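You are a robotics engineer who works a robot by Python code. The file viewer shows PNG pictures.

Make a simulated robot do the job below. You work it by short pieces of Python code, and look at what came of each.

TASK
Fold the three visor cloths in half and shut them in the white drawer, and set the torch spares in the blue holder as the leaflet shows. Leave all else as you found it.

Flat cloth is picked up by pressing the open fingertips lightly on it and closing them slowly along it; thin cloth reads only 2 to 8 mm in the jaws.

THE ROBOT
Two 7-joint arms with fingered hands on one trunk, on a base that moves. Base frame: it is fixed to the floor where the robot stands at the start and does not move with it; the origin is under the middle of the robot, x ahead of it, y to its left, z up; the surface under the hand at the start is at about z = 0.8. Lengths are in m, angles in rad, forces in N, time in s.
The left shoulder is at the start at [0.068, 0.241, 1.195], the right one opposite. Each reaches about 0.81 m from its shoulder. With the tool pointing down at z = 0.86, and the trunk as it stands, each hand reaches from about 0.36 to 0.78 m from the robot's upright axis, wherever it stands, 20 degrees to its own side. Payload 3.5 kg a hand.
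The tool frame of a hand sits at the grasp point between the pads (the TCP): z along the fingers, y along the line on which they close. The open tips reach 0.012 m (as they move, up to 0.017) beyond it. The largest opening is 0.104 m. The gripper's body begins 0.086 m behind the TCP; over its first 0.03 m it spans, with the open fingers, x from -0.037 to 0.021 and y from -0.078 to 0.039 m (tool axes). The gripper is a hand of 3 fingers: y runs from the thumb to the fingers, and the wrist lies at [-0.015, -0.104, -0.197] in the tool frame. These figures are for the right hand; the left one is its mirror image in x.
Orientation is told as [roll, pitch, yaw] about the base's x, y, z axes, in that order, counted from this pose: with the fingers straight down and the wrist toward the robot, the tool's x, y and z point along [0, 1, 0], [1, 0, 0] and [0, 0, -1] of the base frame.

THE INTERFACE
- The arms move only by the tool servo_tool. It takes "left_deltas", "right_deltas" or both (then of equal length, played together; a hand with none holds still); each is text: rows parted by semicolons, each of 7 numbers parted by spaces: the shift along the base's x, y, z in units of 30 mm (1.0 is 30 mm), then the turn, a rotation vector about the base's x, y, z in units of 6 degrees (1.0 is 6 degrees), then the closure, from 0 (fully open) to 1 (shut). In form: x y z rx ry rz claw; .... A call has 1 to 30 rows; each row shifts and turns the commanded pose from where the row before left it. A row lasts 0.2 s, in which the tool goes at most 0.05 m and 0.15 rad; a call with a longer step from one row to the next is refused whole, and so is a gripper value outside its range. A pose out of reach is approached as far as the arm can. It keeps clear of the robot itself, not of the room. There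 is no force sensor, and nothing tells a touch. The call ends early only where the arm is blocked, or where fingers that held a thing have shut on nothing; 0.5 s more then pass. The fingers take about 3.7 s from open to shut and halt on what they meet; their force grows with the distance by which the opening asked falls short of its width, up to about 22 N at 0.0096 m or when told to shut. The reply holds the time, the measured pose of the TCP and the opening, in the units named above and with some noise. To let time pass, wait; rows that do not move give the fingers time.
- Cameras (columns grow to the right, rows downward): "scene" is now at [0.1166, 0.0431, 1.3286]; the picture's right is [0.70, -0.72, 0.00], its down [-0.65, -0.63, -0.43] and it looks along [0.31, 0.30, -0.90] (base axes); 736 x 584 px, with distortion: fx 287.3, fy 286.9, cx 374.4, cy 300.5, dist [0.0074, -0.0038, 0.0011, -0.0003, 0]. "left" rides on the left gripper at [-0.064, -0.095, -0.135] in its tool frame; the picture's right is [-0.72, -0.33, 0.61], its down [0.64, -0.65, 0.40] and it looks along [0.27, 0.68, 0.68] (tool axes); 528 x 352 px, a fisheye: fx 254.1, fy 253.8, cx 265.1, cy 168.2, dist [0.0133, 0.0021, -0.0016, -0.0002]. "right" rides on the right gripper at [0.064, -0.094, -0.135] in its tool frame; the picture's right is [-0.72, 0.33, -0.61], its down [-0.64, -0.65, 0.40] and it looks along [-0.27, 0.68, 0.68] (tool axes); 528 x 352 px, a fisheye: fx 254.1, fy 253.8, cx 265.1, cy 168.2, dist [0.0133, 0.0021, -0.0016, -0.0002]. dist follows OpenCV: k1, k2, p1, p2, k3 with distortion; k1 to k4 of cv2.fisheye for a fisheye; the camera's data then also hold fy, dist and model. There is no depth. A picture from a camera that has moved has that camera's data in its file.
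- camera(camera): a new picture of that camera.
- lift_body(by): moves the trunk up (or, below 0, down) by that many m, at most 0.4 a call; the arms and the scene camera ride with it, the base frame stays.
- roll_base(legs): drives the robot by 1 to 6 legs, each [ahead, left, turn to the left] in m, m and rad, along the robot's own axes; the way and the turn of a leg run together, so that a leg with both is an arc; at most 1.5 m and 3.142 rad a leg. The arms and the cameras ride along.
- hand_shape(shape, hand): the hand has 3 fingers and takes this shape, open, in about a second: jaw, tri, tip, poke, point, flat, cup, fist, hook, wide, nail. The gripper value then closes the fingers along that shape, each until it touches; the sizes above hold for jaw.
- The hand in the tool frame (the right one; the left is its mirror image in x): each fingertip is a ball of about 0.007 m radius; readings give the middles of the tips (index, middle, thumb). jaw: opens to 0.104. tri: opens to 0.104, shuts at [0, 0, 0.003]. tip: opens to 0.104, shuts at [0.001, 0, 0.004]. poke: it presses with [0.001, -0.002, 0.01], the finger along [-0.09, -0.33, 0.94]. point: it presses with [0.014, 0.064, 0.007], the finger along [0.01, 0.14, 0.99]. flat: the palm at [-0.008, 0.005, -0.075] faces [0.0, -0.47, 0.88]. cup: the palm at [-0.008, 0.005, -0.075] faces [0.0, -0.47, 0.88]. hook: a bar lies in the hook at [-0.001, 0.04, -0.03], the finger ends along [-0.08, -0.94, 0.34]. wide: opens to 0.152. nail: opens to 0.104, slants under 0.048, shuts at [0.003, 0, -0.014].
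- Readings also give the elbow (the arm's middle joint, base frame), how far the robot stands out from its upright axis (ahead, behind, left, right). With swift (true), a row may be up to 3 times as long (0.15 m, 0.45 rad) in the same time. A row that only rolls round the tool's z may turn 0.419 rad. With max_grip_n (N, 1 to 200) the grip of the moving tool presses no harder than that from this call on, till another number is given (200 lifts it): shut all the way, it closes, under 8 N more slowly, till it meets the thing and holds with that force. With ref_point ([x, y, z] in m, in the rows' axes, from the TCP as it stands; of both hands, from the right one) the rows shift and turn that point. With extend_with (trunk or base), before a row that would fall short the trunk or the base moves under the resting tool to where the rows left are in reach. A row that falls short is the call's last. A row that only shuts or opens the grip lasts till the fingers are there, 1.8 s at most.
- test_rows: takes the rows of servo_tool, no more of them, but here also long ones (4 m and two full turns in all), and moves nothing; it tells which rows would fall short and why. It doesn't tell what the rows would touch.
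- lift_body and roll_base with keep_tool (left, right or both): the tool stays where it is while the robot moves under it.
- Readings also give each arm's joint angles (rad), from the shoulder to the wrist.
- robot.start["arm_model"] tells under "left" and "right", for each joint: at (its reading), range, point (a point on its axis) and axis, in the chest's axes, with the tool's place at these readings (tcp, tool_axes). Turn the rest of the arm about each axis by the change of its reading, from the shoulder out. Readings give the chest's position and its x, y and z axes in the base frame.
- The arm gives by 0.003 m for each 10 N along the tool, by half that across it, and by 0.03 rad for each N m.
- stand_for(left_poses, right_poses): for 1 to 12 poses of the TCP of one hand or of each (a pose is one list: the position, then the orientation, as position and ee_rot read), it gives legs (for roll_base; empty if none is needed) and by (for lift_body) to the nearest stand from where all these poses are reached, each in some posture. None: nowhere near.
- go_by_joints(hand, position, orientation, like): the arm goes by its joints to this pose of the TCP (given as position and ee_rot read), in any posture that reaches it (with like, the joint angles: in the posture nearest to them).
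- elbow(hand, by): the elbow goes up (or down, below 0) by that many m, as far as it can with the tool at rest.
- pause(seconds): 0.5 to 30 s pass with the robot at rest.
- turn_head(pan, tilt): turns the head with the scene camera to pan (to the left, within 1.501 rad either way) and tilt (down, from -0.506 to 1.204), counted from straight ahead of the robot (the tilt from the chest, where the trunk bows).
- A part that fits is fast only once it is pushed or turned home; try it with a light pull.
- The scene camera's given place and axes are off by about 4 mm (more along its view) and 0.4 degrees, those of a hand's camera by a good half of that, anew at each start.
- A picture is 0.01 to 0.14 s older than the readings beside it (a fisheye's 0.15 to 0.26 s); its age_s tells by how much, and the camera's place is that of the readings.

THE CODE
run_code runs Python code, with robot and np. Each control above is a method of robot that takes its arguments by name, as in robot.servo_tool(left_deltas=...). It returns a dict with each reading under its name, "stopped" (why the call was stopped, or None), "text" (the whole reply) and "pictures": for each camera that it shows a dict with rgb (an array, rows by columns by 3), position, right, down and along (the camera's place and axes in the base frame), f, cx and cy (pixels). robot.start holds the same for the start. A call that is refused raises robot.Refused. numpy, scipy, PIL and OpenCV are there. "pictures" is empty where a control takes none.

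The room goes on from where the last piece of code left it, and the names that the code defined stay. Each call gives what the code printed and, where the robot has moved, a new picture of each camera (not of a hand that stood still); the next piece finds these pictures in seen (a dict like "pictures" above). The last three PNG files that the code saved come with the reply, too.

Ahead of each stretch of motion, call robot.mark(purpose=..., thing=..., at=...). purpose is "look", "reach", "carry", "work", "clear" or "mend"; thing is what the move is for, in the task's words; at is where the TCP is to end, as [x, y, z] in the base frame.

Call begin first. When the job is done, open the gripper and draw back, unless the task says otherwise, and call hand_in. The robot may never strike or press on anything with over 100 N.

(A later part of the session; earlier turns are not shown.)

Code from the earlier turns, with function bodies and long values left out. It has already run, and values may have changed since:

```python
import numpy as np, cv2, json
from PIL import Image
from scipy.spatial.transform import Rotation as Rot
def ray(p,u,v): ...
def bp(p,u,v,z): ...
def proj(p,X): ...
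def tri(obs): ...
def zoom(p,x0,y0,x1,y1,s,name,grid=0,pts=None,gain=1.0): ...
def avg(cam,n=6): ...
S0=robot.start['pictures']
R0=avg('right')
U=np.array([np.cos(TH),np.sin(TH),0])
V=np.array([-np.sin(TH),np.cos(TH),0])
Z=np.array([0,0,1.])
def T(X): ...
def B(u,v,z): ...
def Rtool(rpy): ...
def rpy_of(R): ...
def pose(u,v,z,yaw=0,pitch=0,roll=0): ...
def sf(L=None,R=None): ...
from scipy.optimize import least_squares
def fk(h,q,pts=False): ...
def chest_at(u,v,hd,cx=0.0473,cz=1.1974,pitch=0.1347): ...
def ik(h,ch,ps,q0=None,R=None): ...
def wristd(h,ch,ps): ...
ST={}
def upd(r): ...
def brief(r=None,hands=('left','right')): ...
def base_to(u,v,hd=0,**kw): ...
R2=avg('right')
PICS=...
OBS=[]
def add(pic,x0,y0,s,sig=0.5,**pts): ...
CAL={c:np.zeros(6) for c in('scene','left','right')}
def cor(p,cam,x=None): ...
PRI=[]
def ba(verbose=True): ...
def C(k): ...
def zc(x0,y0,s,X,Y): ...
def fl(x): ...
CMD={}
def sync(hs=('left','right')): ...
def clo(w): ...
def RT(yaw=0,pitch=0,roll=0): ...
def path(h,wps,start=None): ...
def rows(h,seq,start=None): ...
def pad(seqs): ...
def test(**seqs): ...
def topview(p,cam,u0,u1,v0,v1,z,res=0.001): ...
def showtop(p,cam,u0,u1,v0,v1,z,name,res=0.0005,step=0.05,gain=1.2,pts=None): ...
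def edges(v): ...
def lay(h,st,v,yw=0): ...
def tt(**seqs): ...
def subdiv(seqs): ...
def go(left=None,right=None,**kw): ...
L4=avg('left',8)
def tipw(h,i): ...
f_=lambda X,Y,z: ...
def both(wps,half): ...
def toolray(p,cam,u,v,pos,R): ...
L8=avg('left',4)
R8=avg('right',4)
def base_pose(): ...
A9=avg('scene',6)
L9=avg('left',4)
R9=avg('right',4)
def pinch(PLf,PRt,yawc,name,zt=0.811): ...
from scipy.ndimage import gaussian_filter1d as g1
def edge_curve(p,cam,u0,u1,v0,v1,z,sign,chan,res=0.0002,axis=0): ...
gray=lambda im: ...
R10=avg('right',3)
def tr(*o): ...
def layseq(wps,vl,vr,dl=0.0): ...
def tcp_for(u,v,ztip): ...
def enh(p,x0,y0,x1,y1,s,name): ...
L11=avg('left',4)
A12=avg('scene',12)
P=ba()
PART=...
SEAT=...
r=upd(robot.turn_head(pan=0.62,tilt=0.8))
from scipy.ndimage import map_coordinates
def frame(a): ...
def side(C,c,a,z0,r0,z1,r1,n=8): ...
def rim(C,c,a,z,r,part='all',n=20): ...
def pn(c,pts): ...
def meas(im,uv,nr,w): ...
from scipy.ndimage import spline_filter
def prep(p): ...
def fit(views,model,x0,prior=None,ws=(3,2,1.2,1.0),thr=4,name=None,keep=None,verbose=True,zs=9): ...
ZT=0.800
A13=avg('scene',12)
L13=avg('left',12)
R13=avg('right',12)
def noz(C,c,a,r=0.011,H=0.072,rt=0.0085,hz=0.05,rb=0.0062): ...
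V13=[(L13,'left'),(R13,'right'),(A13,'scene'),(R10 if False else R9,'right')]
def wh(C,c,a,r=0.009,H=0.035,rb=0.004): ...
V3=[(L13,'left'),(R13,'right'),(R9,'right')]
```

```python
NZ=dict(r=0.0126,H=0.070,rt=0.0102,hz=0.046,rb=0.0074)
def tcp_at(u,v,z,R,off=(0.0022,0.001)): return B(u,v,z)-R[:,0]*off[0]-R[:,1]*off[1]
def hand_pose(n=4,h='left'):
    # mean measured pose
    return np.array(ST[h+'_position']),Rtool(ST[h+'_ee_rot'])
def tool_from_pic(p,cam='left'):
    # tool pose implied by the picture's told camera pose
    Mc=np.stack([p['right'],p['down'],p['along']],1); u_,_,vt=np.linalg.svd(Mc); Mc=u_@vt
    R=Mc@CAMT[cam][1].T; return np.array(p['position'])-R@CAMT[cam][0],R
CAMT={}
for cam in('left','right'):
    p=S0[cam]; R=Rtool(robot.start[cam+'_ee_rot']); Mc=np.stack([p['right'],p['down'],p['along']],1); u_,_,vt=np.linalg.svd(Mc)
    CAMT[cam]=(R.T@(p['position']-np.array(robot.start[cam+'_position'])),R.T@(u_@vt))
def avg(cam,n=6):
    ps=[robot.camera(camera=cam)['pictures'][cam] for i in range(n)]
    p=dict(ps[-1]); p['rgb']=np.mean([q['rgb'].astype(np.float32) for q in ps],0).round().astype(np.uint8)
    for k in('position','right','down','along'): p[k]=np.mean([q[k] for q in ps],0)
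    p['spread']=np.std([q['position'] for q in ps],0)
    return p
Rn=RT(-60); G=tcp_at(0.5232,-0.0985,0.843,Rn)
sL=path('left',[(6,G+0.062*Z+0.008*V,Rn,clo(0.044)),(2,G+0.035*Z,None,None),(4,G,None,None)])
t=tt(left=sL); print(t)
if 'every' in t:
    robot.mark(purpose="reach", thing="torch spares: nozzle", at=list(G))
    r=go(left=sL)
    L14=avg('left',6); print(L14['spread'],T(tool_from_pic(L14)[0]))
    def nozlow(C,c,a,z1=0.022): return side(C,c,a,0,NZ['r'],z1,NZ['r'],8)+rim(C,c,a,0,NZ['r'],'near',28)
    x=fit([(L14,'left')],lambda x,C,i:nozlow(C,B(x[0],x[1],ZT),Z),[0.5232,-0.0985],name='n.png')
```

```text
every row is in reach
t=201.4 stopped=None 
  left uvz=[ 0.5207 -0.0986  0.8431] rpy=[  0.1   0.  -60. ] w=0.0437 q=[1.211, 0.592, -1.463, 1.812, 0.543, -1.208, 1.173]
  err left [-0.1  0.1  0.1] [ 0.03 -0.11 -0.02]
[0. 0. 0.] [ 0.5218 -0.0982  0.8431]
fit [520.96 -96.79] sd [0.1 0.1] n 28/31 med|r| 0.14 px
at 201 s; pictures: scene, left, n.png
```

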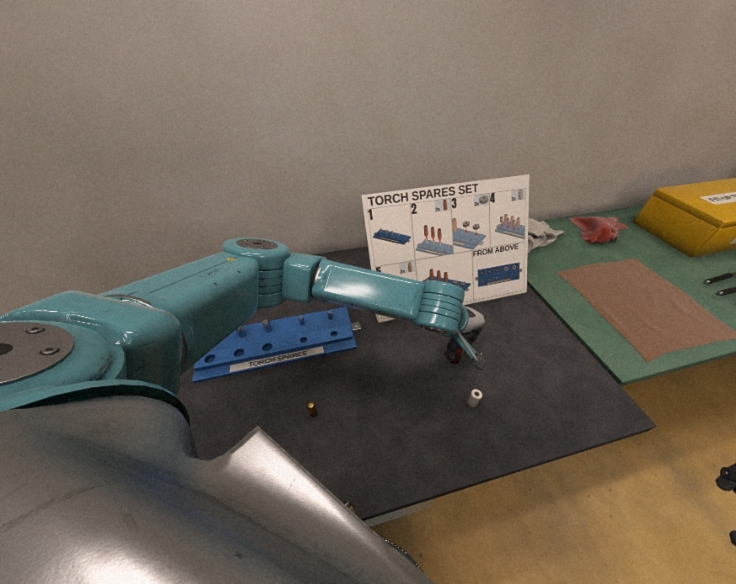

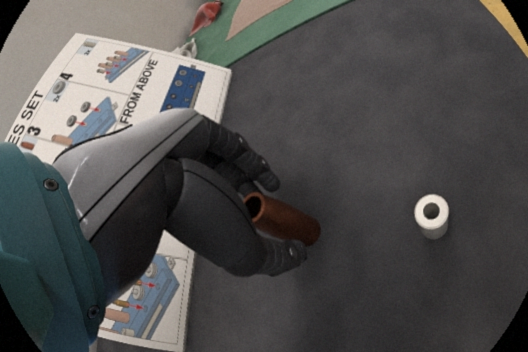

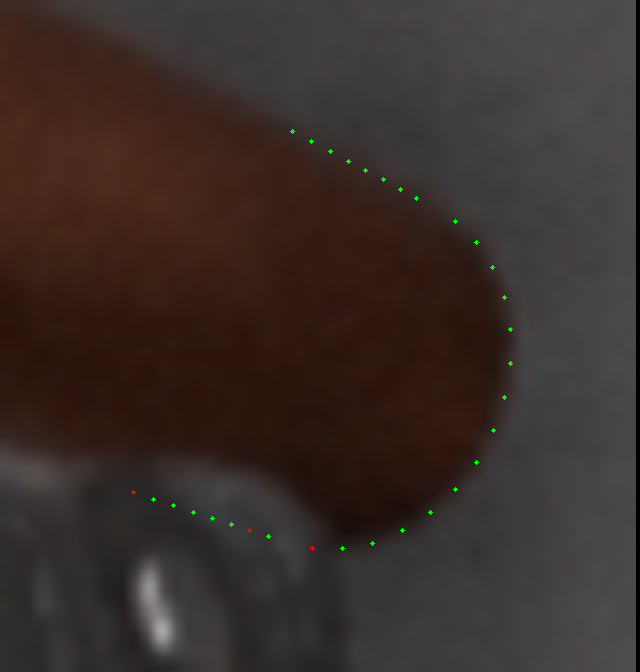

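```python
for k,v in dict(L13=('left',L13),R13=('right',R13),A13=('scene',A13),L14=('left',L14),L9=('left',L9),R9=('right',R9),L8=('left',L8),R8=('right',R8),L11=('left',L11),A9=('scene',A9)).items(): PICS[k]=v
def one(key,name,X0,model,ref,ws=(3,1.5,1),minfrac=0.8,maxres=0.25,sig=0.25,keep=None):
    """fit a known shape in one picture (sideways shift only) and store the image of its reference point"""
    cam,p=PICS[key]; c=cor(p,cam); d=X0-c['position']; dist=np.linalg.norm(d); d/=dist
    if d@c['along']<0.35: return
    uv=proj(c,X0+ref*Z)[0]; H,W=p['rgb'].shape[:2]
    if not(8<uv[0]<W-8 and 8<uv[1]<H-8): return
    e1=np.cross(d,Z); e1/=np.linalg.norm(e1); e2=np.cross(d,e1)
    m=lambda x,C,i:model(C,X0+x[0]*e1+x[1]*e2+x[2]*d)
    x=fit([(p,cam)],m,[0,0,0],prior=lambda x:x[2]/(0.02*dist),ws=ws,verbose=False,keep=keep)
    uvs,nr=pn(c,m(x,c['position'],0)); off,st=meas(prep(p),uvs,nr,1.0); good=(st>6)&(np.abs(off)<0.5)
    if keep is not None: good=good[keep(0,uvs)]
    q=proj(c,X0+x[0]*e1+x[1]*e2+x[2]*d+ref*Z)[0]
    ok=good.mean()>=minfrac and np.linalg.norm(q-uv)<5
    if ok:
        OBS[:]=[o for o in OBS if not(o[0]==key and o[1]==name)]; OBS.append((key,name,q[0],q[1],sig))
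    return ok,np.round(q-uv,1),round(good.mean(),2)
WH=dict(r=0.0099,H=0.035,rb=0.0045)
HR=dict(h1=0.011,h2=0.011,h3=0.011,h4=0.0075,h5=0.0075)
xh=fit([(R0,'right'),(R2,'right'),(A12,'scene'),(A13,'scene')],lambda x,C,i:rim(C,B(*x[:3]),Z,0,x[3],'all',24),[0.6472,0.3026,0.8217,0.011]); 
xh=fit([(R0,'right'),(R2,'right'),(L13,'left'),(L4,'left')],lambda x,C,i:rim(C,B(*x[:3]),Z,0,x[3],'all',24),[0.645,0.1522,0.822,0.0075],name='n.png')
for key in PICS:
    out={}
    for n in('w1','w2','w3'):
        o=one(key,n+'t',B(*(PART[n] if n!='w3' else (0.4215,-0.0895)),0.8005),lambda C,X:wh(C,X,Z,**WH),WH['H'])
        if o and o[0]: out[n]=o[1]
    for n in HR:
        o=one(key,n,P[n],lambda C,X:rim(C,X,Z,0,HR[n],'all',24),0,minfrac=0.85)
        if o and o[0]: out[n]=o[1]
    o=one(key,'n3b',B(0.5225,-0.098,ZT),lambda C,X:noz(C,X,Z,**NZ),0.0,minfrac=0.7,sig=0.35)
    if o and o[0]: out['n3']=o[1]
    print(key,out)
```

```text
fit [647.   303.05 821.39  10.53] sd [0.3  0.21 0.3  0.1 ] n 96/96 med|r| 0.19 px
fit [644.46 151.98 822.83   7.62] sd [0.38 0.12 0.3  0.08] n 96/96 med|r| 0.31 px
S {'w1': array([ 0.1, -0.3]), 'w2': array([ 0.4, -0.1]), 'w3': array([-0.1, -0. ]), 'h1': array([ 0.1, -0.2]), 'h2': array([ 0.4, -0. ]), 'h3': array([ 0.3, -0. ]), 'h4': array([ 0.5, -0.2]), 'h5': array([ 0.5, -0.2]), 'n3': array([0.3, 0.2])}
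A {'w1': array([-0.4, -0.1]), 'w2': array([-0.1,  0.2]), 'w3': array([-0.7,  0.4]), 'h1': array([-0.2, -0.1]), 'h2': array([-0.1,  0.1]), 'h3': array([-0.1,  0.1]), 'h4': array([-0.1,  0.1]), 'h5': array([-0.2,  0. ])}
A2 {'w2': array([-0. ,  0.8]), 'h1': array([-0.1,  0. ]), 'h2': array([ 0.1, -0. ]), 'h3': array([-0.1, -0. ]), 'h4': array([-0. , -0.1]), 'h5': array([-0.,  0.])}
R0 {'w1': array([-1. , -0.1]), 'w2': array([-0.7,  0.1]), 'h2': array([-0.4,  0.4]), 'h3': array([-0.3,  0.3]), 'h4': array([-0.4,  0.5]), 'h5': array([-0.5,  0.3])}
R2 {'w3': array([-0.5,  0.1]), 'h3': array([-0.5, -0.4]), 'h4': array([-0.4, -0.3]), 'h5': array([-0.5, -0.3])}
L0 {'h1': array([-0.1, -0. ]), 'h2': array([ 0. , -0.3])}
L2 {'h1': array([-0.2, -0.1])}
R4 {}
L4 {'h5': array([-0. , -0.4])}
A12 {'w1': array([-0. , -0.1]), 'h1': array([0., 0.]), 'h2': array([0., 0.]), 'h3': array([ 0. , -0.1]), 'h4': array([ 0.2, -0.1]), 'h5': array([0., 0.]), 'n3': array([0.2, 0.1])}
L13 {'w2': array([0. , 0.1]), 'w3': array([-0.2, -0. ]), 'h5': array([-0.1, -0.4]), 'n3': array([-0.5, -0.2])}
R13 {'w3': array([ 0.2, -0.3]), 'n3': array([ 0.3, -0.2])}
A13 {'w1': array([-0.3,  0.6]), 'w3': array([-0.5,  0.9]), 'h1': array([-0.3,  0.4]), 'h2': array([-0.2,  0.4]), 'h3': array([-0.4,  0.3]), 'h4': array([-0.2,  0.4]), 'h5': array([-0.4,  0.3]), 'n3': array([-0.4,  0.6])}
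L14 {}
L9 {'w3': array([-0.5, -0.2])}
R9 {'w3': array([0.3, 0.1]), 'n3': array([0.5, 0.2])}
L8 {'w3': array([-0.9, -1. ]), 'h4': array([-0.6, -1.1]), 'h5': array([-0.5, -0.9])}
R8 {'h4': array([2. , 0.2]), 'h5': array([1.6, 0.3])}
L11 {'h1': array([-0.2, -0.4]), 'h2': array([ 0.1, -0.7]), 'h3': array([-0.1, -0.6]), 'h4': array([-0. , -0.6])}
A9 {'w1': array([-0.5, -0.1]), 'w3': array([-0.7, -0.1]), 'h1': array([ 0. , -0.1]), 'h2': array([ 0. , -0.1]), 'h3': array([ 0.1, -0.1]), 'h4': array([ 0.1, -0.2]), 'h5': array([-0.1, -0.1])}
at 201 s; pictures: n.png
```

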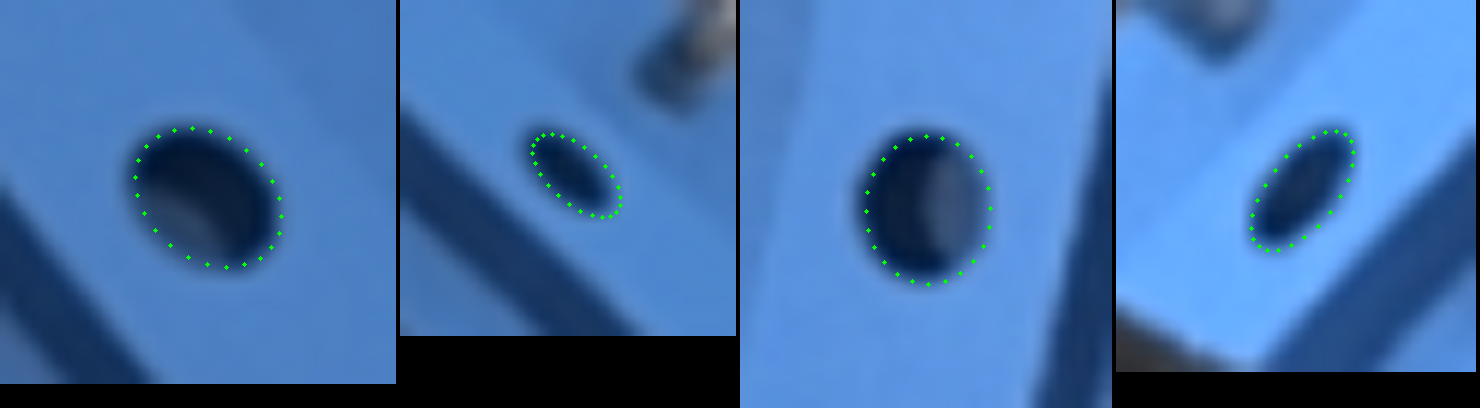

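```python
c=cor(L14,'left'); print(proj(c,B(0.4215,-0.0895,0.8355)), T(bp(c,431.5,210,0.8355)))
print(one('L14','w3t',bp(c,431.5,210,0.8355)-0.035*Z,lambda C,X:wh(C,X,Z,**WH),WH['H']))
print(one('L14','n3b',B(0.521,-0.0968,ZT),lambda C,X:rim(C,X,Z,0,NZ['r'],'near',28)+rim(C,X,Z,NZ['H'],NZ['rb'],'near',20),0,minfrac=0.6,sig=0.35))
x=fit([(L14,'left')],lambda x,C,i:wh(C,B(*x[:3]),Z,**WH),list(T(bp(c,431.5,210,0.8355))[:2])+[0.8005],name='n.png')
PRI.append(lambda d:np.array([d['n3b'][2]+0.0352-d['w3t'][2],d['w1t'][2]-d['w3t'][2],d['w2t'][2]-d['w3t'][2],d['n3b'][2]+0.002-d['bFL'][2]])/np.array([0.0003,0.0002,0.0002,0.001]))
PRI.append(lambda d:np.array([d[k][2]-d['h3'][2] for k in('h1','h2','h4','h5')])/0.0001)
import inspect
src_sp="np.r_[[0.001]*3,[0.0004]*3]"
P=ba()
```

```text
[[430.32879083 208.17047531]] [ 0.421  -0.0883  0.8355]
(np.False_, array([-0.5,  0.9]), np.float64(0.76))
(np.True_, array([0.3, 0. ]), np.float64(0.92))
fit [421.41 -88.59 798.04] sd [0.05 0.14 0.51] n 58/63 med|r| 0.24 px
scene [-0.29  0.08  0.2 ] [-0.3  1.7 -6.8] sd [0.07 0.06 0.06] [0.8 1.  0.8]
left [-0.35  0.05 -0.17] [-1.9  1.2 -0.5] sd [0.08 0.08 0.06] [0.7 0.6 0.7]
right [ 0.05 -0.03  0.06] [-0.7 -0.   3.1] sd [0.08 0.1  0.06] [0.7 0.6 0.7]
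rms 0.45945230375819257 [('A2', 'w2t', array([ 0.1, -2.1]))]
bFL [0.5809 0.1809 0.8018] [0.8 0.6 0.9]
bFR [ 0.5654 -0.0685  0.8019] [0.7 0.8 1. ]
bNL [0.3284 0.199  0.8017] [0.6 0.5 0.9]
bNR [ 0.3132 -0.0505  0.802 ] [0.6 0.7 1. ]
dBL [0.3032 0.4768 0.6592] [1.7 1.  2.5]
dBR [0.2974 0.0353 0.6627] [0.9 0.9 1.9]
dTR [0.2944 0.0363 0.7688] [1.7 1.1 4.4]
gNL [ 0.3191 -0.1137  0.8021] [0.6 0.7 1. ]
h1 [0.648  0.423  0.8217] [0.9 0.7 0.9]
h2 [0.6475 0.363  0.8217] [0.8 0.7 0.9]
h3 [0.6469 0.303  0.8217] [0.8 0.6 0.9]
h4 [0.6462 0.223  0.8217] [0.7 0.6 0.9]
h5 [0.6455 0.1528 0.8218] [0.7 0.5 0.9]
hFR [0.7339 0.1076 0.8096] [2.5 0.9 1.8]
hNRb [0.6074 0.1086 0.8005] [1.4 0.6 1.5]
lBL [0.6649 0.0399 0.8033] [1.9 1.  1.7]
lTL [0.8157 0.0393 1.0655] [2.3 1.1 1. ]
lTR [ 0.8139 -0.3807  1.0657] [2.6 2.7 1.5]
labL [0.6104 0.3836 0.8098] [1.5 1.1 1.6]
labR [0.6127 0.1825 0.8074] [1.5 0.7 1.7]
li [0.4929 0.1477 0.8457] [0.8 0.6 0.8]
lm [0.4936 0.1642 0.8455] [0.8 0.7 0.8]
n1t [0.8285 0.3424 0.8706] [5.8 1.2 3.6]
n2t [0.905  0.3106 0.871 ] [4.1 1.1 2.2]
n3b [ 0.5221 -0.097   0.8002] [0.5 0.6 0.8]
n3t [ 0.5202 -0.0966  0.8726] [ 8.5  5.6 10.9]
p1t [0.7102 0.4233 0.8387] [4.6 1.5 3.5]
p2t [0.7093 0.3626 0.8388] [4.6 1.3 3.6]
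p3t [0.7056 0.3012 0.8416] [2.4 1.1 1.9]
p4t [0.7068 0.222  0.8311] [3.1 0.9 2.5]
p5t [0.7055 0.1523 0.8308] [4.1 0.8 3.5]
pFL [0.5753 0.4954 0.8018] [1.5 0.9 1. ]
pFR [0.577  0.2452 0.8017] [0.9 0.7 1. ]
pNL [0.3218 0.4959 0.8018] [1.4 0.9 1. ]
pNR [0.3243 0.2453 0.8017] [0.6 0.5 0.9]
r1t [0.8357 0.4441 0.8129] [6.1 1.7 4.1]
r2t [0.9337 0.1607 0.8118] [6.1 1.2 3.7]
ri [ 0.4801 -0.0279  0.8453] [0.7 0.8 0.8]
rm [ 0.4787 -0.0444  0.8448] [0.7 0.8 0.8]
t1t [0.9458 0.3667 0.8384] [7.4 1.3 4.3]
t2t [0.4783 0.2208 0.8411] [0.8 0.6 1.2]
tFL [1.0012 0.53   0.7967] [4.7 1.5 2.5]
w1t [0.8295 0.2404 0.8356] [1.1 0.7 0.8]
w2t [0.9308 0.2527 0.8356] [1.4 0.8 0.8]
w3t [ 0.4214 -0.0885  0.8356] [0.4 0.5 0.8]
at 201 s; pictures: n.png
```

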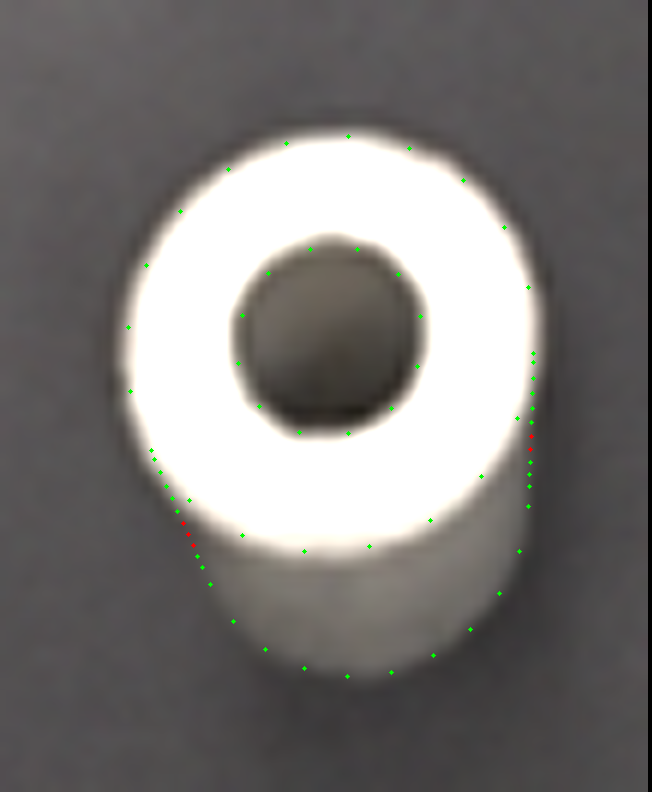

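```python
r=go(left=[(CMD['left'][0],CMD['left'][1],1.0)],max_grip_n=15); print(r['left_fingertips'])
L15=avg('left',6)
def nozvis(C,c,a): 
    return side(C,c,a,0,NZ['r'],NZ['hz'],NZ['r'],16)+side(C,c,a,NZ['hz'],NZ['r'],NZ['H'],NZ['rt'],5)+rim(C,c,a,0,NZ['r'],'near',28)+rim(C,c,a,NZ['H'],NZ['rb'],'all',24)+rim(C,c,a,NZ['H'],NZ['rt'],'near',16)
def axis(a,b): v=Z+a*U+b*V; return v/np.linalg.norm(v)
zoom(L15,215,160,345,290,8,'h.png',gain=2.0,pts=pn(cor(L15,'left'),nozvis(cor(L15,'left')['position'],B(0.5221,-0.097,0.8002),Z))[0])
```

```text
t=203.3 stopped=None 
  left uvz=[ 0.5208 -0.0985  0.843 ] rpy=[  0.1   0.  -59.9] w=0.0196 q=[1.21, 0.593, -1.461, 1.812, 0.543, -1.208, 1.173]
  err left [-0.   0.3  0. ] [ 0.03 -0.11  0.09]
[[-0.006, 0.015, 0.0035], [0.0116, 0.015, 0.0042], [-0.0014, -0.0171, 0.0021]]
at 203 s; pictures: scene, left, h.png
```

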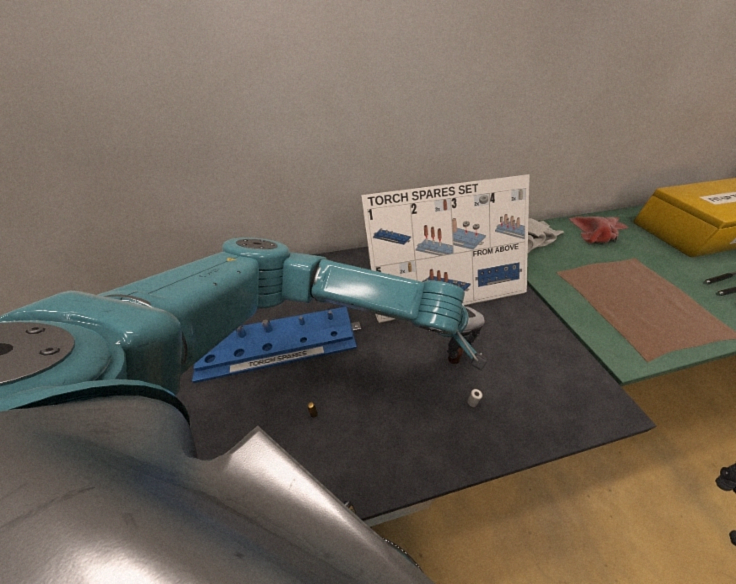

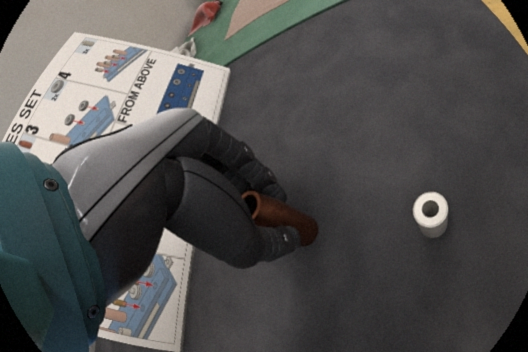

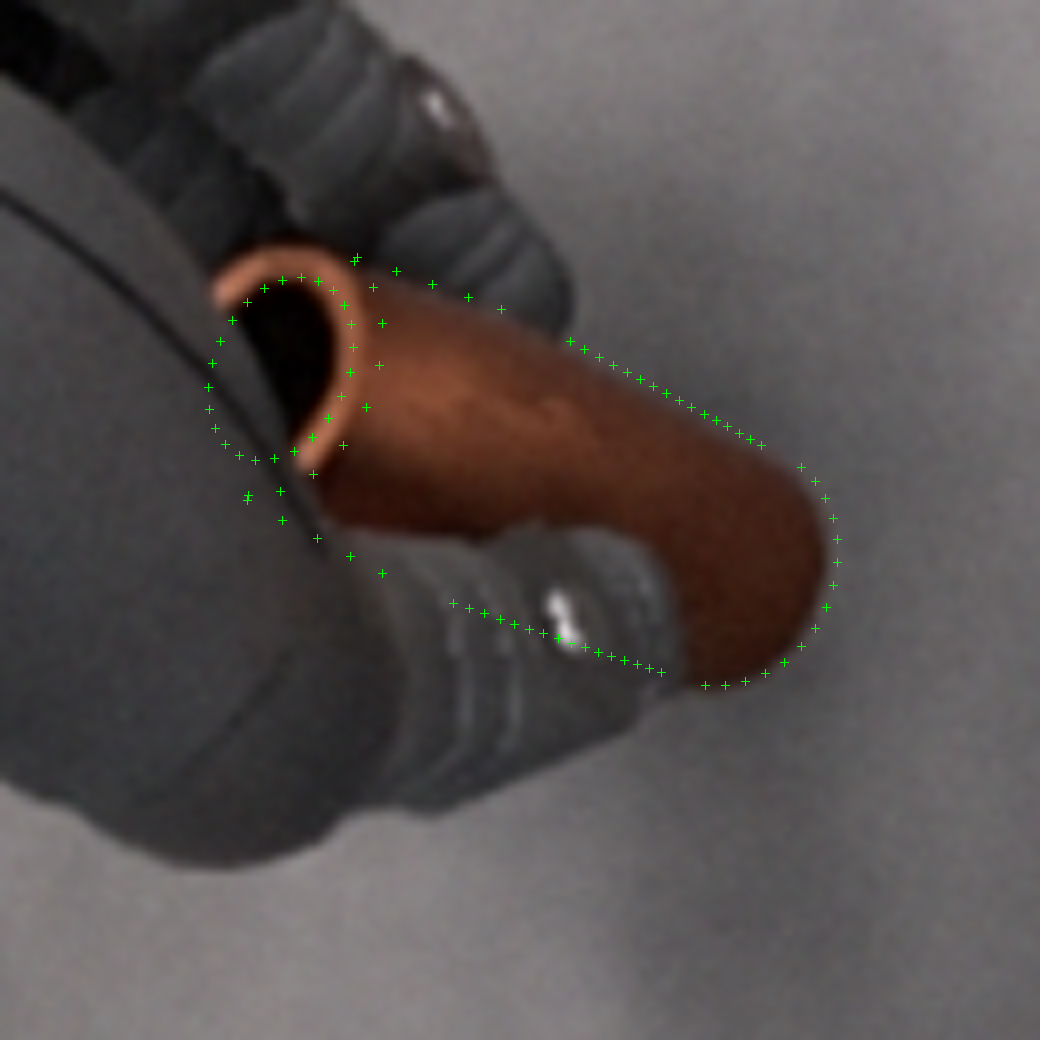

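```python
for p in(L14,L15):
    c=cor(p,'left'); print(T(p['position']),np.round(p['along'],4),np.round(p['right'],4),proj(c,P['w3t']))
    x=fit([(p,'left')],lambda x,C,i:wh(C,B(x[0],x[1],0.8006),Z,**WH),[0.4214,-0.0885]); print(proj(c,B(x[0],x[1],0.8356)))
def shift(p,q,x0,y0,x1,y1):
    a=cv2.cvtColor(p['rgb'],cv2.COLOR_RGB2GRAY).astype(np.float32)[y0:y1,x0:x1]; b=cv2.cvtColor(q['rgb'],cv2.COLOR_RGB2GRAY).astype(np.float32)[y0:y1,x0:x1]
    W=np.eye(2,3,dtype=np.float32); cc,W=cv2.findTransformECC(a,b,W,cv2.MOTION_TRANSLATION,(3,100,1e-6),None,3); return W[:,2].round(2),round(cc,3)
print('hand',shift(L14,L15,30,160,110,330),'leaflet',shift(L14,L15,60,30,235,100),'white',shift(L14,L15,405,185,460,250),'leaflet2',shift(L14,L15,125,270,200,345))
L16=avg('left',1); L17=avg('left',1); print(shift(L15,L16,405,185,460,250),shift(L15,L17,405,185,460,250),T(L16['position']))
```

```text
[ 0.4182 -0.0497  0.9783] [ 0.4607 -0.5727 -0.6781] [-0.7824  0.0989 -0.615 ] [[431.35538697 209.14428255]]
fit [421.77 -87.61] sd [0.05 0.06] n 58/63 med|r| 0.34 px
[[430.89954432 210.76573994]]
[ 0.4184 -0.0496  0.9782] [ 0.4607 -0.5725 -0.6783] [-0.7825  0.0989 -0.6148] [[431.61890169 208.91389443]]
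fit [422.23 -88.66] sd [0.05 0.05] n 61/63 med|r| 0.24 px
[[430.10212707 208.85359481]]
hand (array([ 0.  , -0.03], dtype=float32), 0.999) leaflet (array([-1.64, -1.16], dtype=float32), 0.996) white (array([-1.01, -2.18], dtype=float32), 0.995) leaflet2 (array([-2.67, -0.03], dtype=float32), 0.98)
(array([-0.,  0.], dtype=float32), 1.0) (array([0.02, 0.02], dtype=float32), 1.0) [ 0.4184 -0.0496  0.9782]
at 203 s; pictures: none, as the robot has not moved
```

```python
HY=np.radians(-0.53)
for k,v in zip(('h1','h2','h3','h4','h5'),(0.423,0.363,0.303,0.223,0.153)):
    SEAT[k]=(0.6469+0.0093*(v-0.303),v); SEAT['p'+k[1]]=(SEAT[k][0]+0.060,v-0.0006)
Rs=RT(-50); G=tcp_at(*SEAT['p3'],0.893,Rs,(0.0026,0.0))
p=CMD['left'][0]
sL=path('left',[(3,p+0.035*Z+0.004*V,None,1.0),(5,B(0.565,0.05,0.91),RT(-57),None),(7,G+0.014*Z-0.012*V-0.006*U,Rs,None),(3,G,None,None)])
t=tt(left=sL); print(t)
if 'every' in t:
    robot.mark(purpose="carry", thing="torch spares: nozzle", at=list(tcp_at(*SEAT['p3'],0.852,Rs)))
    r=go(left=sL); print(r['left_fingertips'])
    L18=avg('left',8); A18=avg('scene',8)
    print('part shift',shift(L15,L18,243,188,268,222))
    zoom(L18,200,60,480,352,3.5,'h.png',gain=1.6,grid=20)
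```

```text
every row is in reach
t=207.6 stopped=None 
  left uvz=[0.7055 0.3017 0.8929] rpy=[  0.    0.1 -50.2] w=0.0179 q=[0.977, 1.953, -1.461, 2.107, 1.138, -0.332, 0.497]
  err left [ 0.6  1.  -0.1] [ 0.1   0.05 -0.23]
[[-0.0064, 0.0145, 0.0048], [0.0113, 0.0136, 0.0045], [0.0001, -0.0177, 0.0013]]
part shift (array([ 0.33, -0.68], dtype=float32), 0.894)
at 208 s; pictures: scene, left, h.png
```

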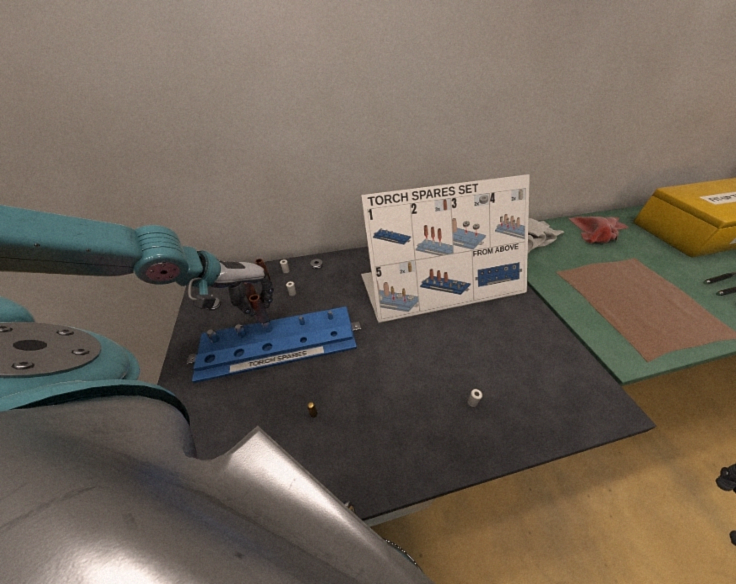

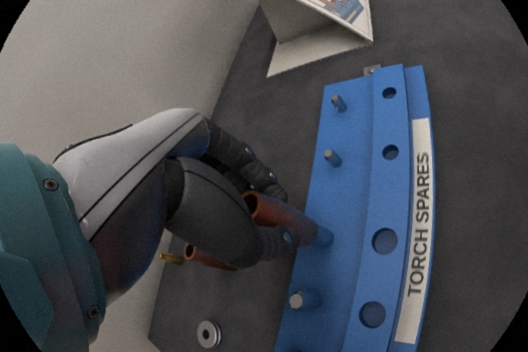

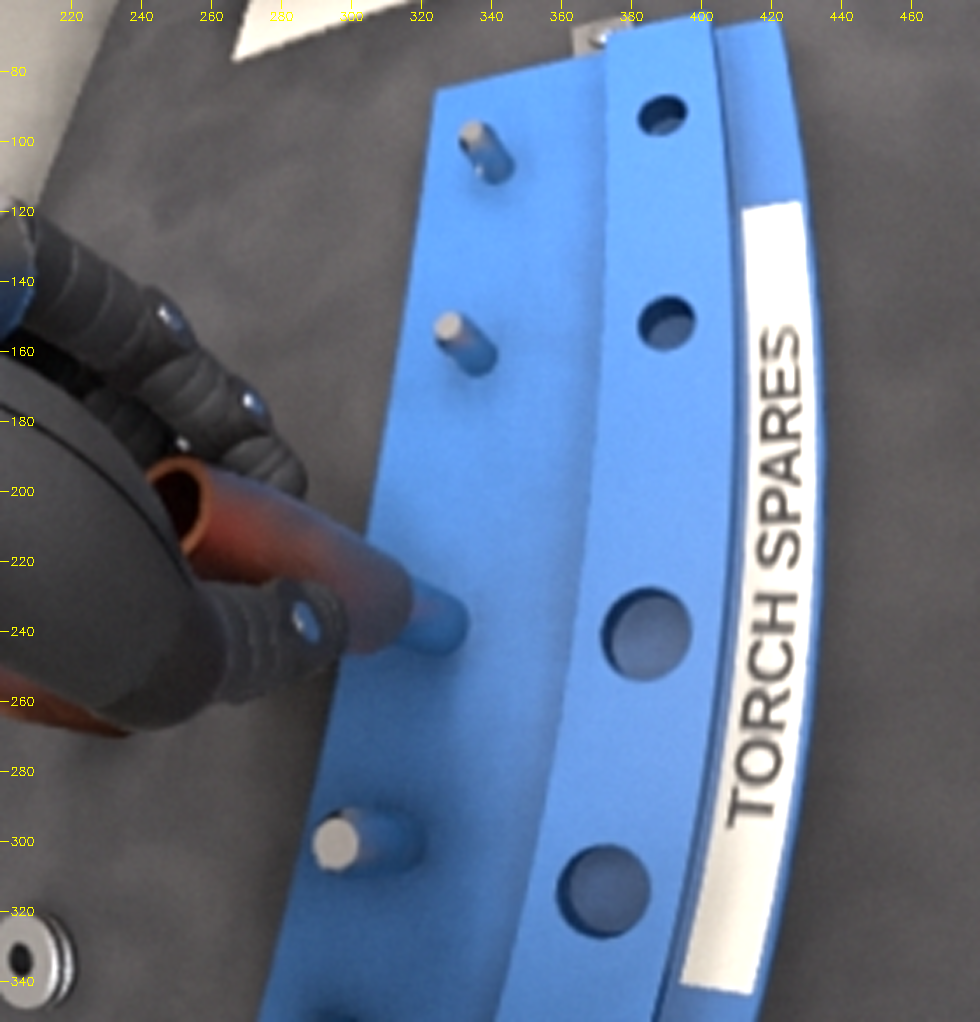

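```python
_cor=cor
def cor(p,cam,x=None):
    return _cor(p,cam,CAL[cam]+p.get('dx',0)) if x is None else _cor(p,cam,x)
ZH=0.8217; HR=dict(h1=0.0105,h2=0.0105,h3=0.0105,h4=0.0076,h5=0.0076)
def hole(C,k): return rim(C,B(*SEAT[k],ZH),Z,0,HR[k],'all',24)
def pnp(p,cam,feats,keep=None,name=None,sr=0.006,st=0.001,ws=(4,2,1.2,1),verbose=True):
    x=np.array(p.get('dx',np.zeros(6)),float); H,W=p['rgb'].shape[:2]
    for w in ws:
        c=_cor(p,cam,CAL[cam]+x); pts=feats(c['position']); X=np.array([q[0] for q in pts])
        uv,nr=pn(c,pts); off,s_=meas(prep(p),uv,nr,w); ok=(s_>5)&(uv[:,0]>3)&(uv[:,0]<W-4)&(uv[:,1]>3)&(uv[:,1]<H-4)
        if keep is not None: ok&=keep(uv)
        m=uv+off[:,None]*nr; wt=ok*np.clip(s_/20,0.3,1)
        f=lambda x:np.r_[((proj(_cor(p,cam,CAL[cam]+x),X)-m)*nr).sum(1)*wt/0.4,x[:3]/sr,x[3:]/st]
        s=least_squares(f,x,loss='cauchy',f_scale=1.5 if w<1.5 else 5,x_scale=0.001); x=s.x
    p['dx']=x; rr=(s.fun[:len(X)]*0.4)[ok]
    if verbose: print('pnp',cam,np.degrees(x[:3]).round(2),(x[3:]*1000).round(2),'n %d/%d med %.2f'%(ok.sum(),len(X),np.median(np.abs(rr))))
    if name: zoom(p,*np.maximum(uv[ok].min(0).astype(int)-12,0),*np.minimum(uv[ok].max(0).astype(int)+12,[W,H]),3.5,name,pts=proj(cor(p,cam),X)[ok],gain=1.4)
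for p,cam,hs in[(L18,'left','2345'),(A18,'scene','12345'),(R0,'right','2345'),(A12,'scene','12345'),(R2,'right','345'),(L13,'left','5')]:
    pnp(p,cam,lambda C:sum([hole(C,'h'+k) for k in hs],[]))
def peg(C,c,r,zt,rt,zb,sides=True):
    return rim(C,c,Z,zt,rt,'all',20)+(side(C,c,Z,zb,r,zt-0.003,r,8)+rim(C,c,Z,zb,r,'near',16) if sides else [])
xp=fit([(L18,'left'),(R0,'right'),(A12,'scene')],lambda x,C,i:peg(C,B(x[0],x[1],0),*x[2:]),[*SEAT['p2'],0.007,0.839,0.0055,0.809],ws=(2,1.2,1),name='n.png')
xp=fit([(L18,'left'),(R0,'right'),(R2,'right')],lambda x,C,i:peg(C,B(x[0],x[1],0),*x[2:]),[*SEAT['p4'],0.0047,0.831,0.0035,0.809],ws=(2,1.2,1),name='m.png')
xp=fit([(L18,'left'),(R0,'right'),(L13,'left')],lambda x,C,i:peg(C,B(x[0],x[1],0),*x[2:]),[*SEAT['p5'],0.0047,0.831,0.0035,0.809],ws=(2,1.2,1),name='h.png')
print(SEAT)
```

```text
pnp left [ 0.31  0.24 -0.15] [-0.09  1.17  0.67] n 96/96 med 0.35
pnp scene [0.03 0.01 0.02] [-0.07 -0.03  0.19] n 120/120 med 0.06
pnp right [ 0.05  0.13 -0.01] [ 0.29 -0.26  0.35] n 96/96 med 0.08
pnp scene [-0.01 -0.01  0.  ] [0.04 0.14 0.04] n 120/120 med 0.13
pnp right [-0.09  0.21  0.1 ] [-0.09  0.13  0.34] n 72/72 med 0.12
pnp left [-0.06  0.06 -0.05] [-0.02  0.29  0.2 ] n 24/24 med 0.15
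fit [706.97 361.93   8.85 841.48   6.04 810.54] sd [0.2  0.1  0.09 0.36 0.07 0.27] n 107/135 med|r| 0.09 px
fit [705.93 222.52   5.95 831.99   4.   810.13] sd [0.09 0.06 0.06 0.14 0.08 0.17] n 134/135 med|r| 0.12 px
fit [705.55 152.46   6.07 831.67   3.84 810.27] sd [0.09 0.06 0.07 0.14 0.08 0.23] n 133/135 med|r| 0.16 px
{'p1': (0.708016, 0.4224), 'p2': (0.7074579999999999, 0.3624), 'p3': (0.7069000000000001, 0.3024), 'p4': (0.706156, 0.22240000000000001), 'p5': (0.705505, 0.1524), 'h1': (0.648016, 0.423), 'h2': (0.647458, 0.363), 'h3': (0.6469, 0.303), 'h4': (0.6461560000000001, 0.223), 'h5': (0.645505, 0.153)}
at 208 s; pictures: n.png, m.png, h.png
```

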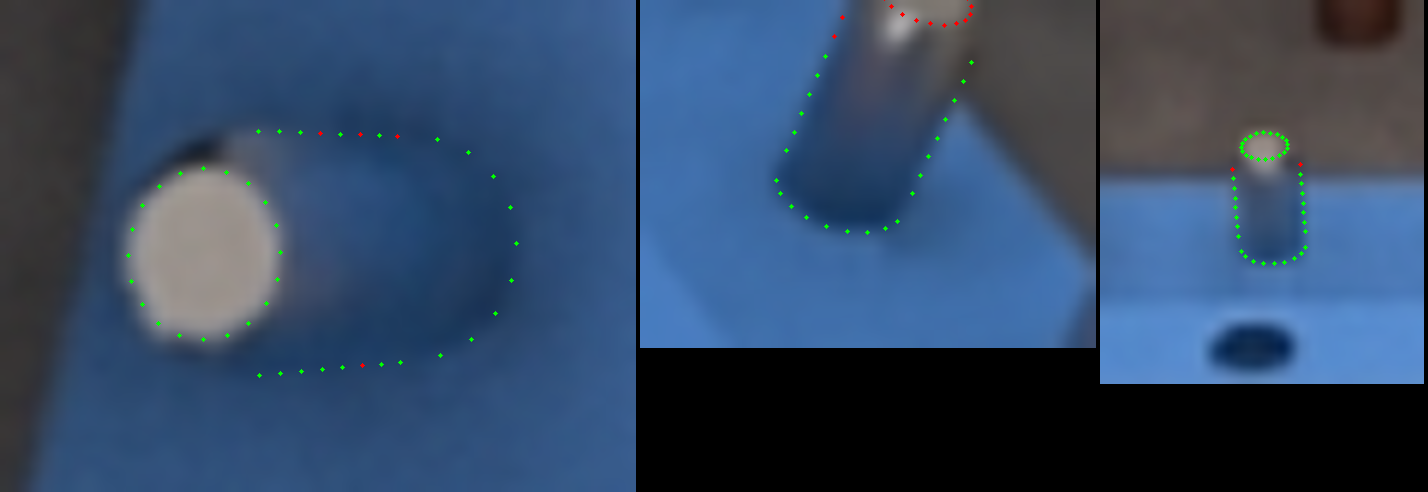

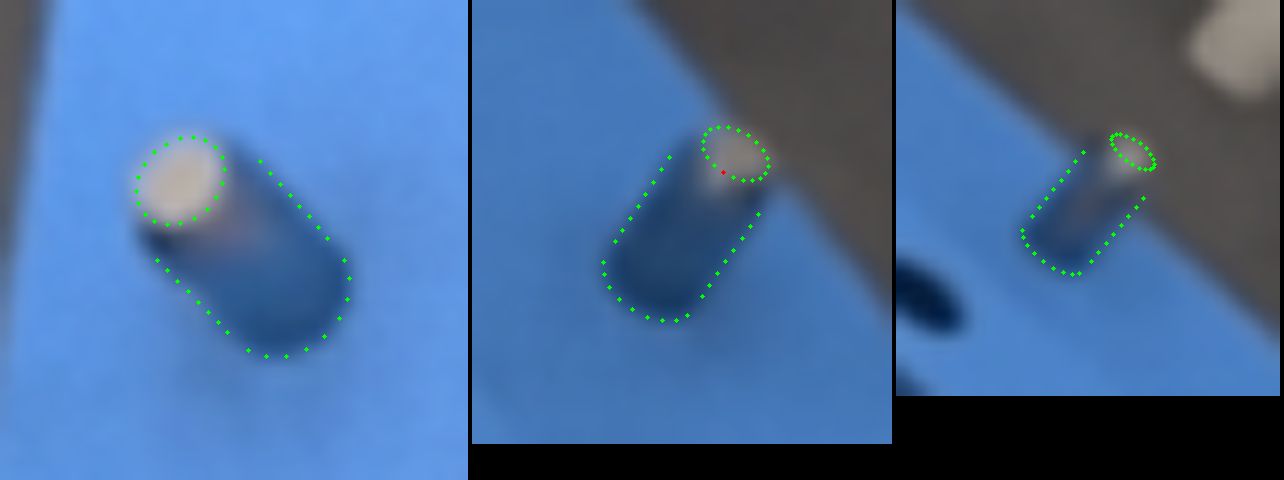

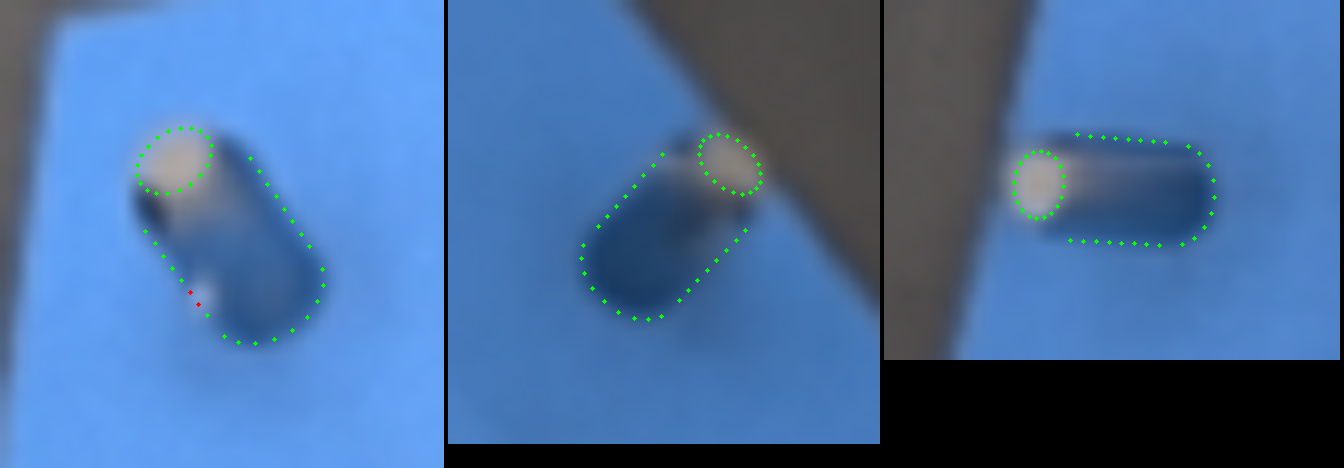

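```python
for k in('h2','h3','h4','h5'):
    x=fit([(L18,'left')],lambda x,C,i:rim(C,B(x[0],x[1],ZH),Z,0,x[2],'all',24),[*SEAT[k],HR[k]]); print(k,(x[:2]-SEAT[k])*1000)
HR=dict(h1=0.0108,h2=0.0108,h3=0.0108,h4=0.0078,h5=0.0078)
PG={'p1':(0.009,0.8415,0.006),'p2':(0.009,0.8415,0.006),'p3':(0.009,0.8415,0.006),'p4':(0.006,0.8319,0.0039),'p5':(0.006,0.8319,0.0039)}
ZP=0.8102
def pegtop(C,k): return rim(C,B(*SEAT[k],PG[k][1]),Z,0,PG[k][2],'all',16)
pnp(L18,'left',lambda C:sum([hole(C,'h'+k) for k in '2345']+[pegtop(C,'p'+k) for k in '245'],[]))
def thumbmask(p,cam='left',rad=(0.0095,0.0105,0.013,0.02)):
    # pixels hidden by the thumb: a polygon in the picture
    return None
def inpoly(uv,poly): return np.array([cv2.pointPolygonTest(np.array(poly,np.float32),(float(a),float(b)),False)>=0 for a,b in uv])
TH_N=[(225,170),(243,193),(252,217),(257,224),(292,223),(301,234),(301,250),(290,262),(220,280)]
def nozfit(Lp,Ap,c0,name='n.png',poly=TH_N,zsig=0.001,tipc=None):
    def m(x,C,i):
        c=B(*x[:3]); a=axis(x[3]*10,x[4]*10)
        if i==0: return nozvis(C,c,a)
        return side(C,c,a,0,NZ['r'],0.028,NZ['r'],8)+rim(C,c,a,0,NZ['r'],'near',16)+rim(C,c,a,NZ['H'],NZ['rb'],'all',14)
    views=[(Lp,'left')]+([(Ap,'scene')] if Ap is not None else [])
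    x=fit(views,m,[*c0,0,0],prior=lambda x:[(x[2]-c0[2])/zsig,x[3]/0.004,x[4]/0.004],keep=lambda i,uv:~inpoly(uv,poly) if i==0 else np.ones(len(uv),bool),name=name)
    print('tilt deg (toward u, v)',np.degrees(x[3:]*10).round(2)); return x
x=nozfit(L18,A18,[0.7075,0.3034,0.850]); print('offset mm',(x[:2]-SEAT['p3'])*1000)
x1=nozfit(L18,None,[0.7075,0.3034,0.850],name=None); print('offset mm',(x1[:2]-SEAT['p3'])*1000)
```

```text
fit [647.5  362.62  10.96] sd [0.08 0.07 0.05] n 24/24 med|r| 0.06 px
h2 [ 0.0432368  -0.38343412]
fit [646.88 302.98  11.04] sd [0.08 0.08 0.06] n 24/24 med|r| 0.07 px
h3 [-0.0185853  -0.02182006]
fit [646.21 223.12   7.89] sd [0.09 0.09 0.06] n 24/24 med|r| 0.06 px
h4 [0.05232473 0.11655239]
fit [645.49 153.05   7.79] sd [0.1  0.12 0.08] n 24/24 med|r| 0.07 px
h5 [-0.01060659  0.05486679]
pnp left [ 0.24  0.09 -0.03] [ 0.18  0.65 -0.2 ] n 144/144 med 0.17
fit [ 7.0683e+02  3.0431e+02  8.5061e+02  2.1000e-01 -1.5300e+00] sd [0.24 0.16 0.42 0.32 0.28] n 85/129 med|r| 0.27 px
tilt deg (toward u, v) [ 0.12 -0.88]
offset mm [-0.07403644  1.90860433]
fit [ 7.0645e+02  3.0449e+02  8.5138e+02 -2.3000e-01 -1.4400e+00] sd [0.59 0.23 1.17 0.7  0.39] n 53/90 med|r| 0.23 px
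tilt deg (toward u, v) [-0.13 -0.82]
offset mm [-0.44820962  2.09052417]
at 208 s; pictures: n.png
```

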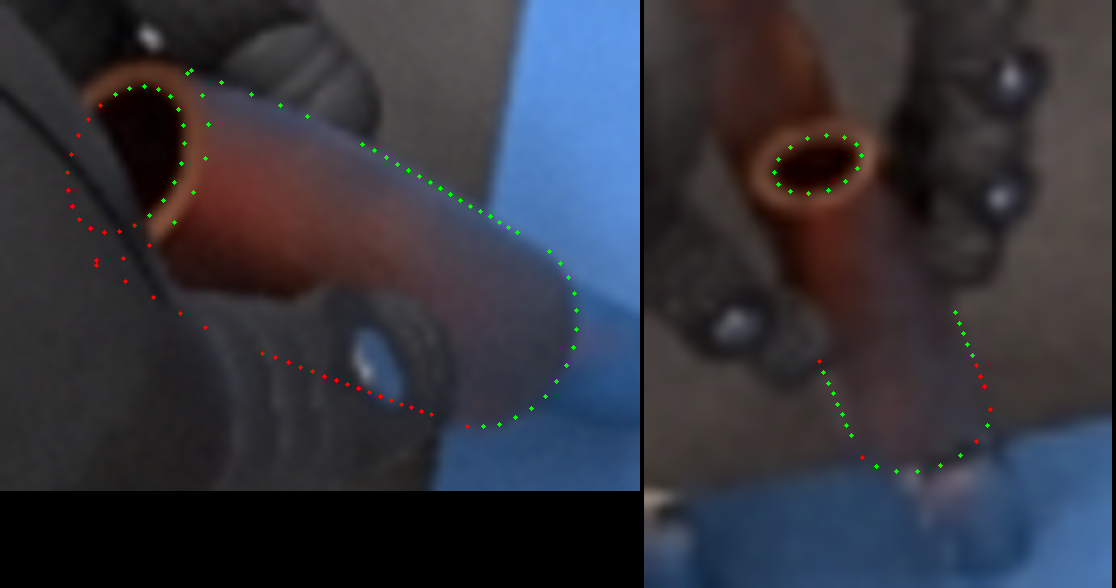

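```python
HR=dict(h1=0.011,h2=0.011,h3=0.011,h4=0.0078,h5=0.0078)
def aligned(c,a,target,gain=1.0):
    """commanded hand pose that brings the part's foot c (axis a) upright to target"""
    p,R,_=CMD['left']; w=np.cross(a,Z)*gain; Q=Rot.from_rotvec(w).as_matrix()
    return target+Q@(p-c),Q@R
def insert(x,seat,ztop,zend,gain=1.0,press=0.002,stop_at=None):
    c=B(*x[:3]); a=axis(x[3]*10,x[4]*10)
    p1,R1=aligned(c,a,B(*SEAT[seat],ztop+0.003),gain); up=lambda z:p1+(z-ztop-0.003)*Z
    n=max(2,int(round((ztop-0.005-zend)/0.006)))
    wp=[(2,p1,R1,None),(3,up(ztop-0.005),None,None)]
    if stop_at is None: wp+=[(n,up(zend-press),None,None)]
    return go(left=path('left',wp)),up
r,up=insert(x,'p3',0.8415,ZP); print(r['left_fingertips'])
L19=avg('left',6); A19=avg('scene',6)
pnp(L19,'left',lambda C:sum([hole(C,'h'+k) for k in '2345']+[pegtop(C,'p'+k) for k in '45'],[])); pnp(A19,'scene',lambda C:sum([hole(C,'h'+k) for k in '1345'],[]))
x=nozfit(L19,A19,[*SEAT['p3'],ZP],zsig=0.005); print('offset mm',(x[:2]-SEAT['p3'])*1000)
```

```text
t=209.7 stopped=None 
  left uvz=[0.7057 0.2996 0.8526] rpy=[ -0.5  -0.9 -50.2] w=0.0179 q=[1.086, 1.866, -1.658, 2.042, 0.867, -0.271, 0.702]
  err left [0.8 0.1 2. ] [-0.17 -0.03 -0.23]
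[[-0.0064, 0.0145, 0.0048], [0.0113, 0.0136, 0.0045], [0.0001, -0.0177, 0.0013]]
pnp left [0.07 0.07 0.1 ] [-1.31 -0.67 -2.1 ] n 128/128 med 0.11
pnp scene [ 0.05  0.   -0.  ] [ 0.09  0.08 -0.01] n 96/96 med 0.13
fit [ 7.0749e+02  3.0196e+02  8.1171e+02  3.8000e-01 -6.4000e-01] sd [0.23 0.12 0.43 0.33 0.23] n 91/129 med|r| 0.22 px
tilt deg (toward u, v) [ 0.22 -0.36]
offset mm [ 0.58962371 -0.43886096]
at 210 s; pictures: scene, left, n.png
```

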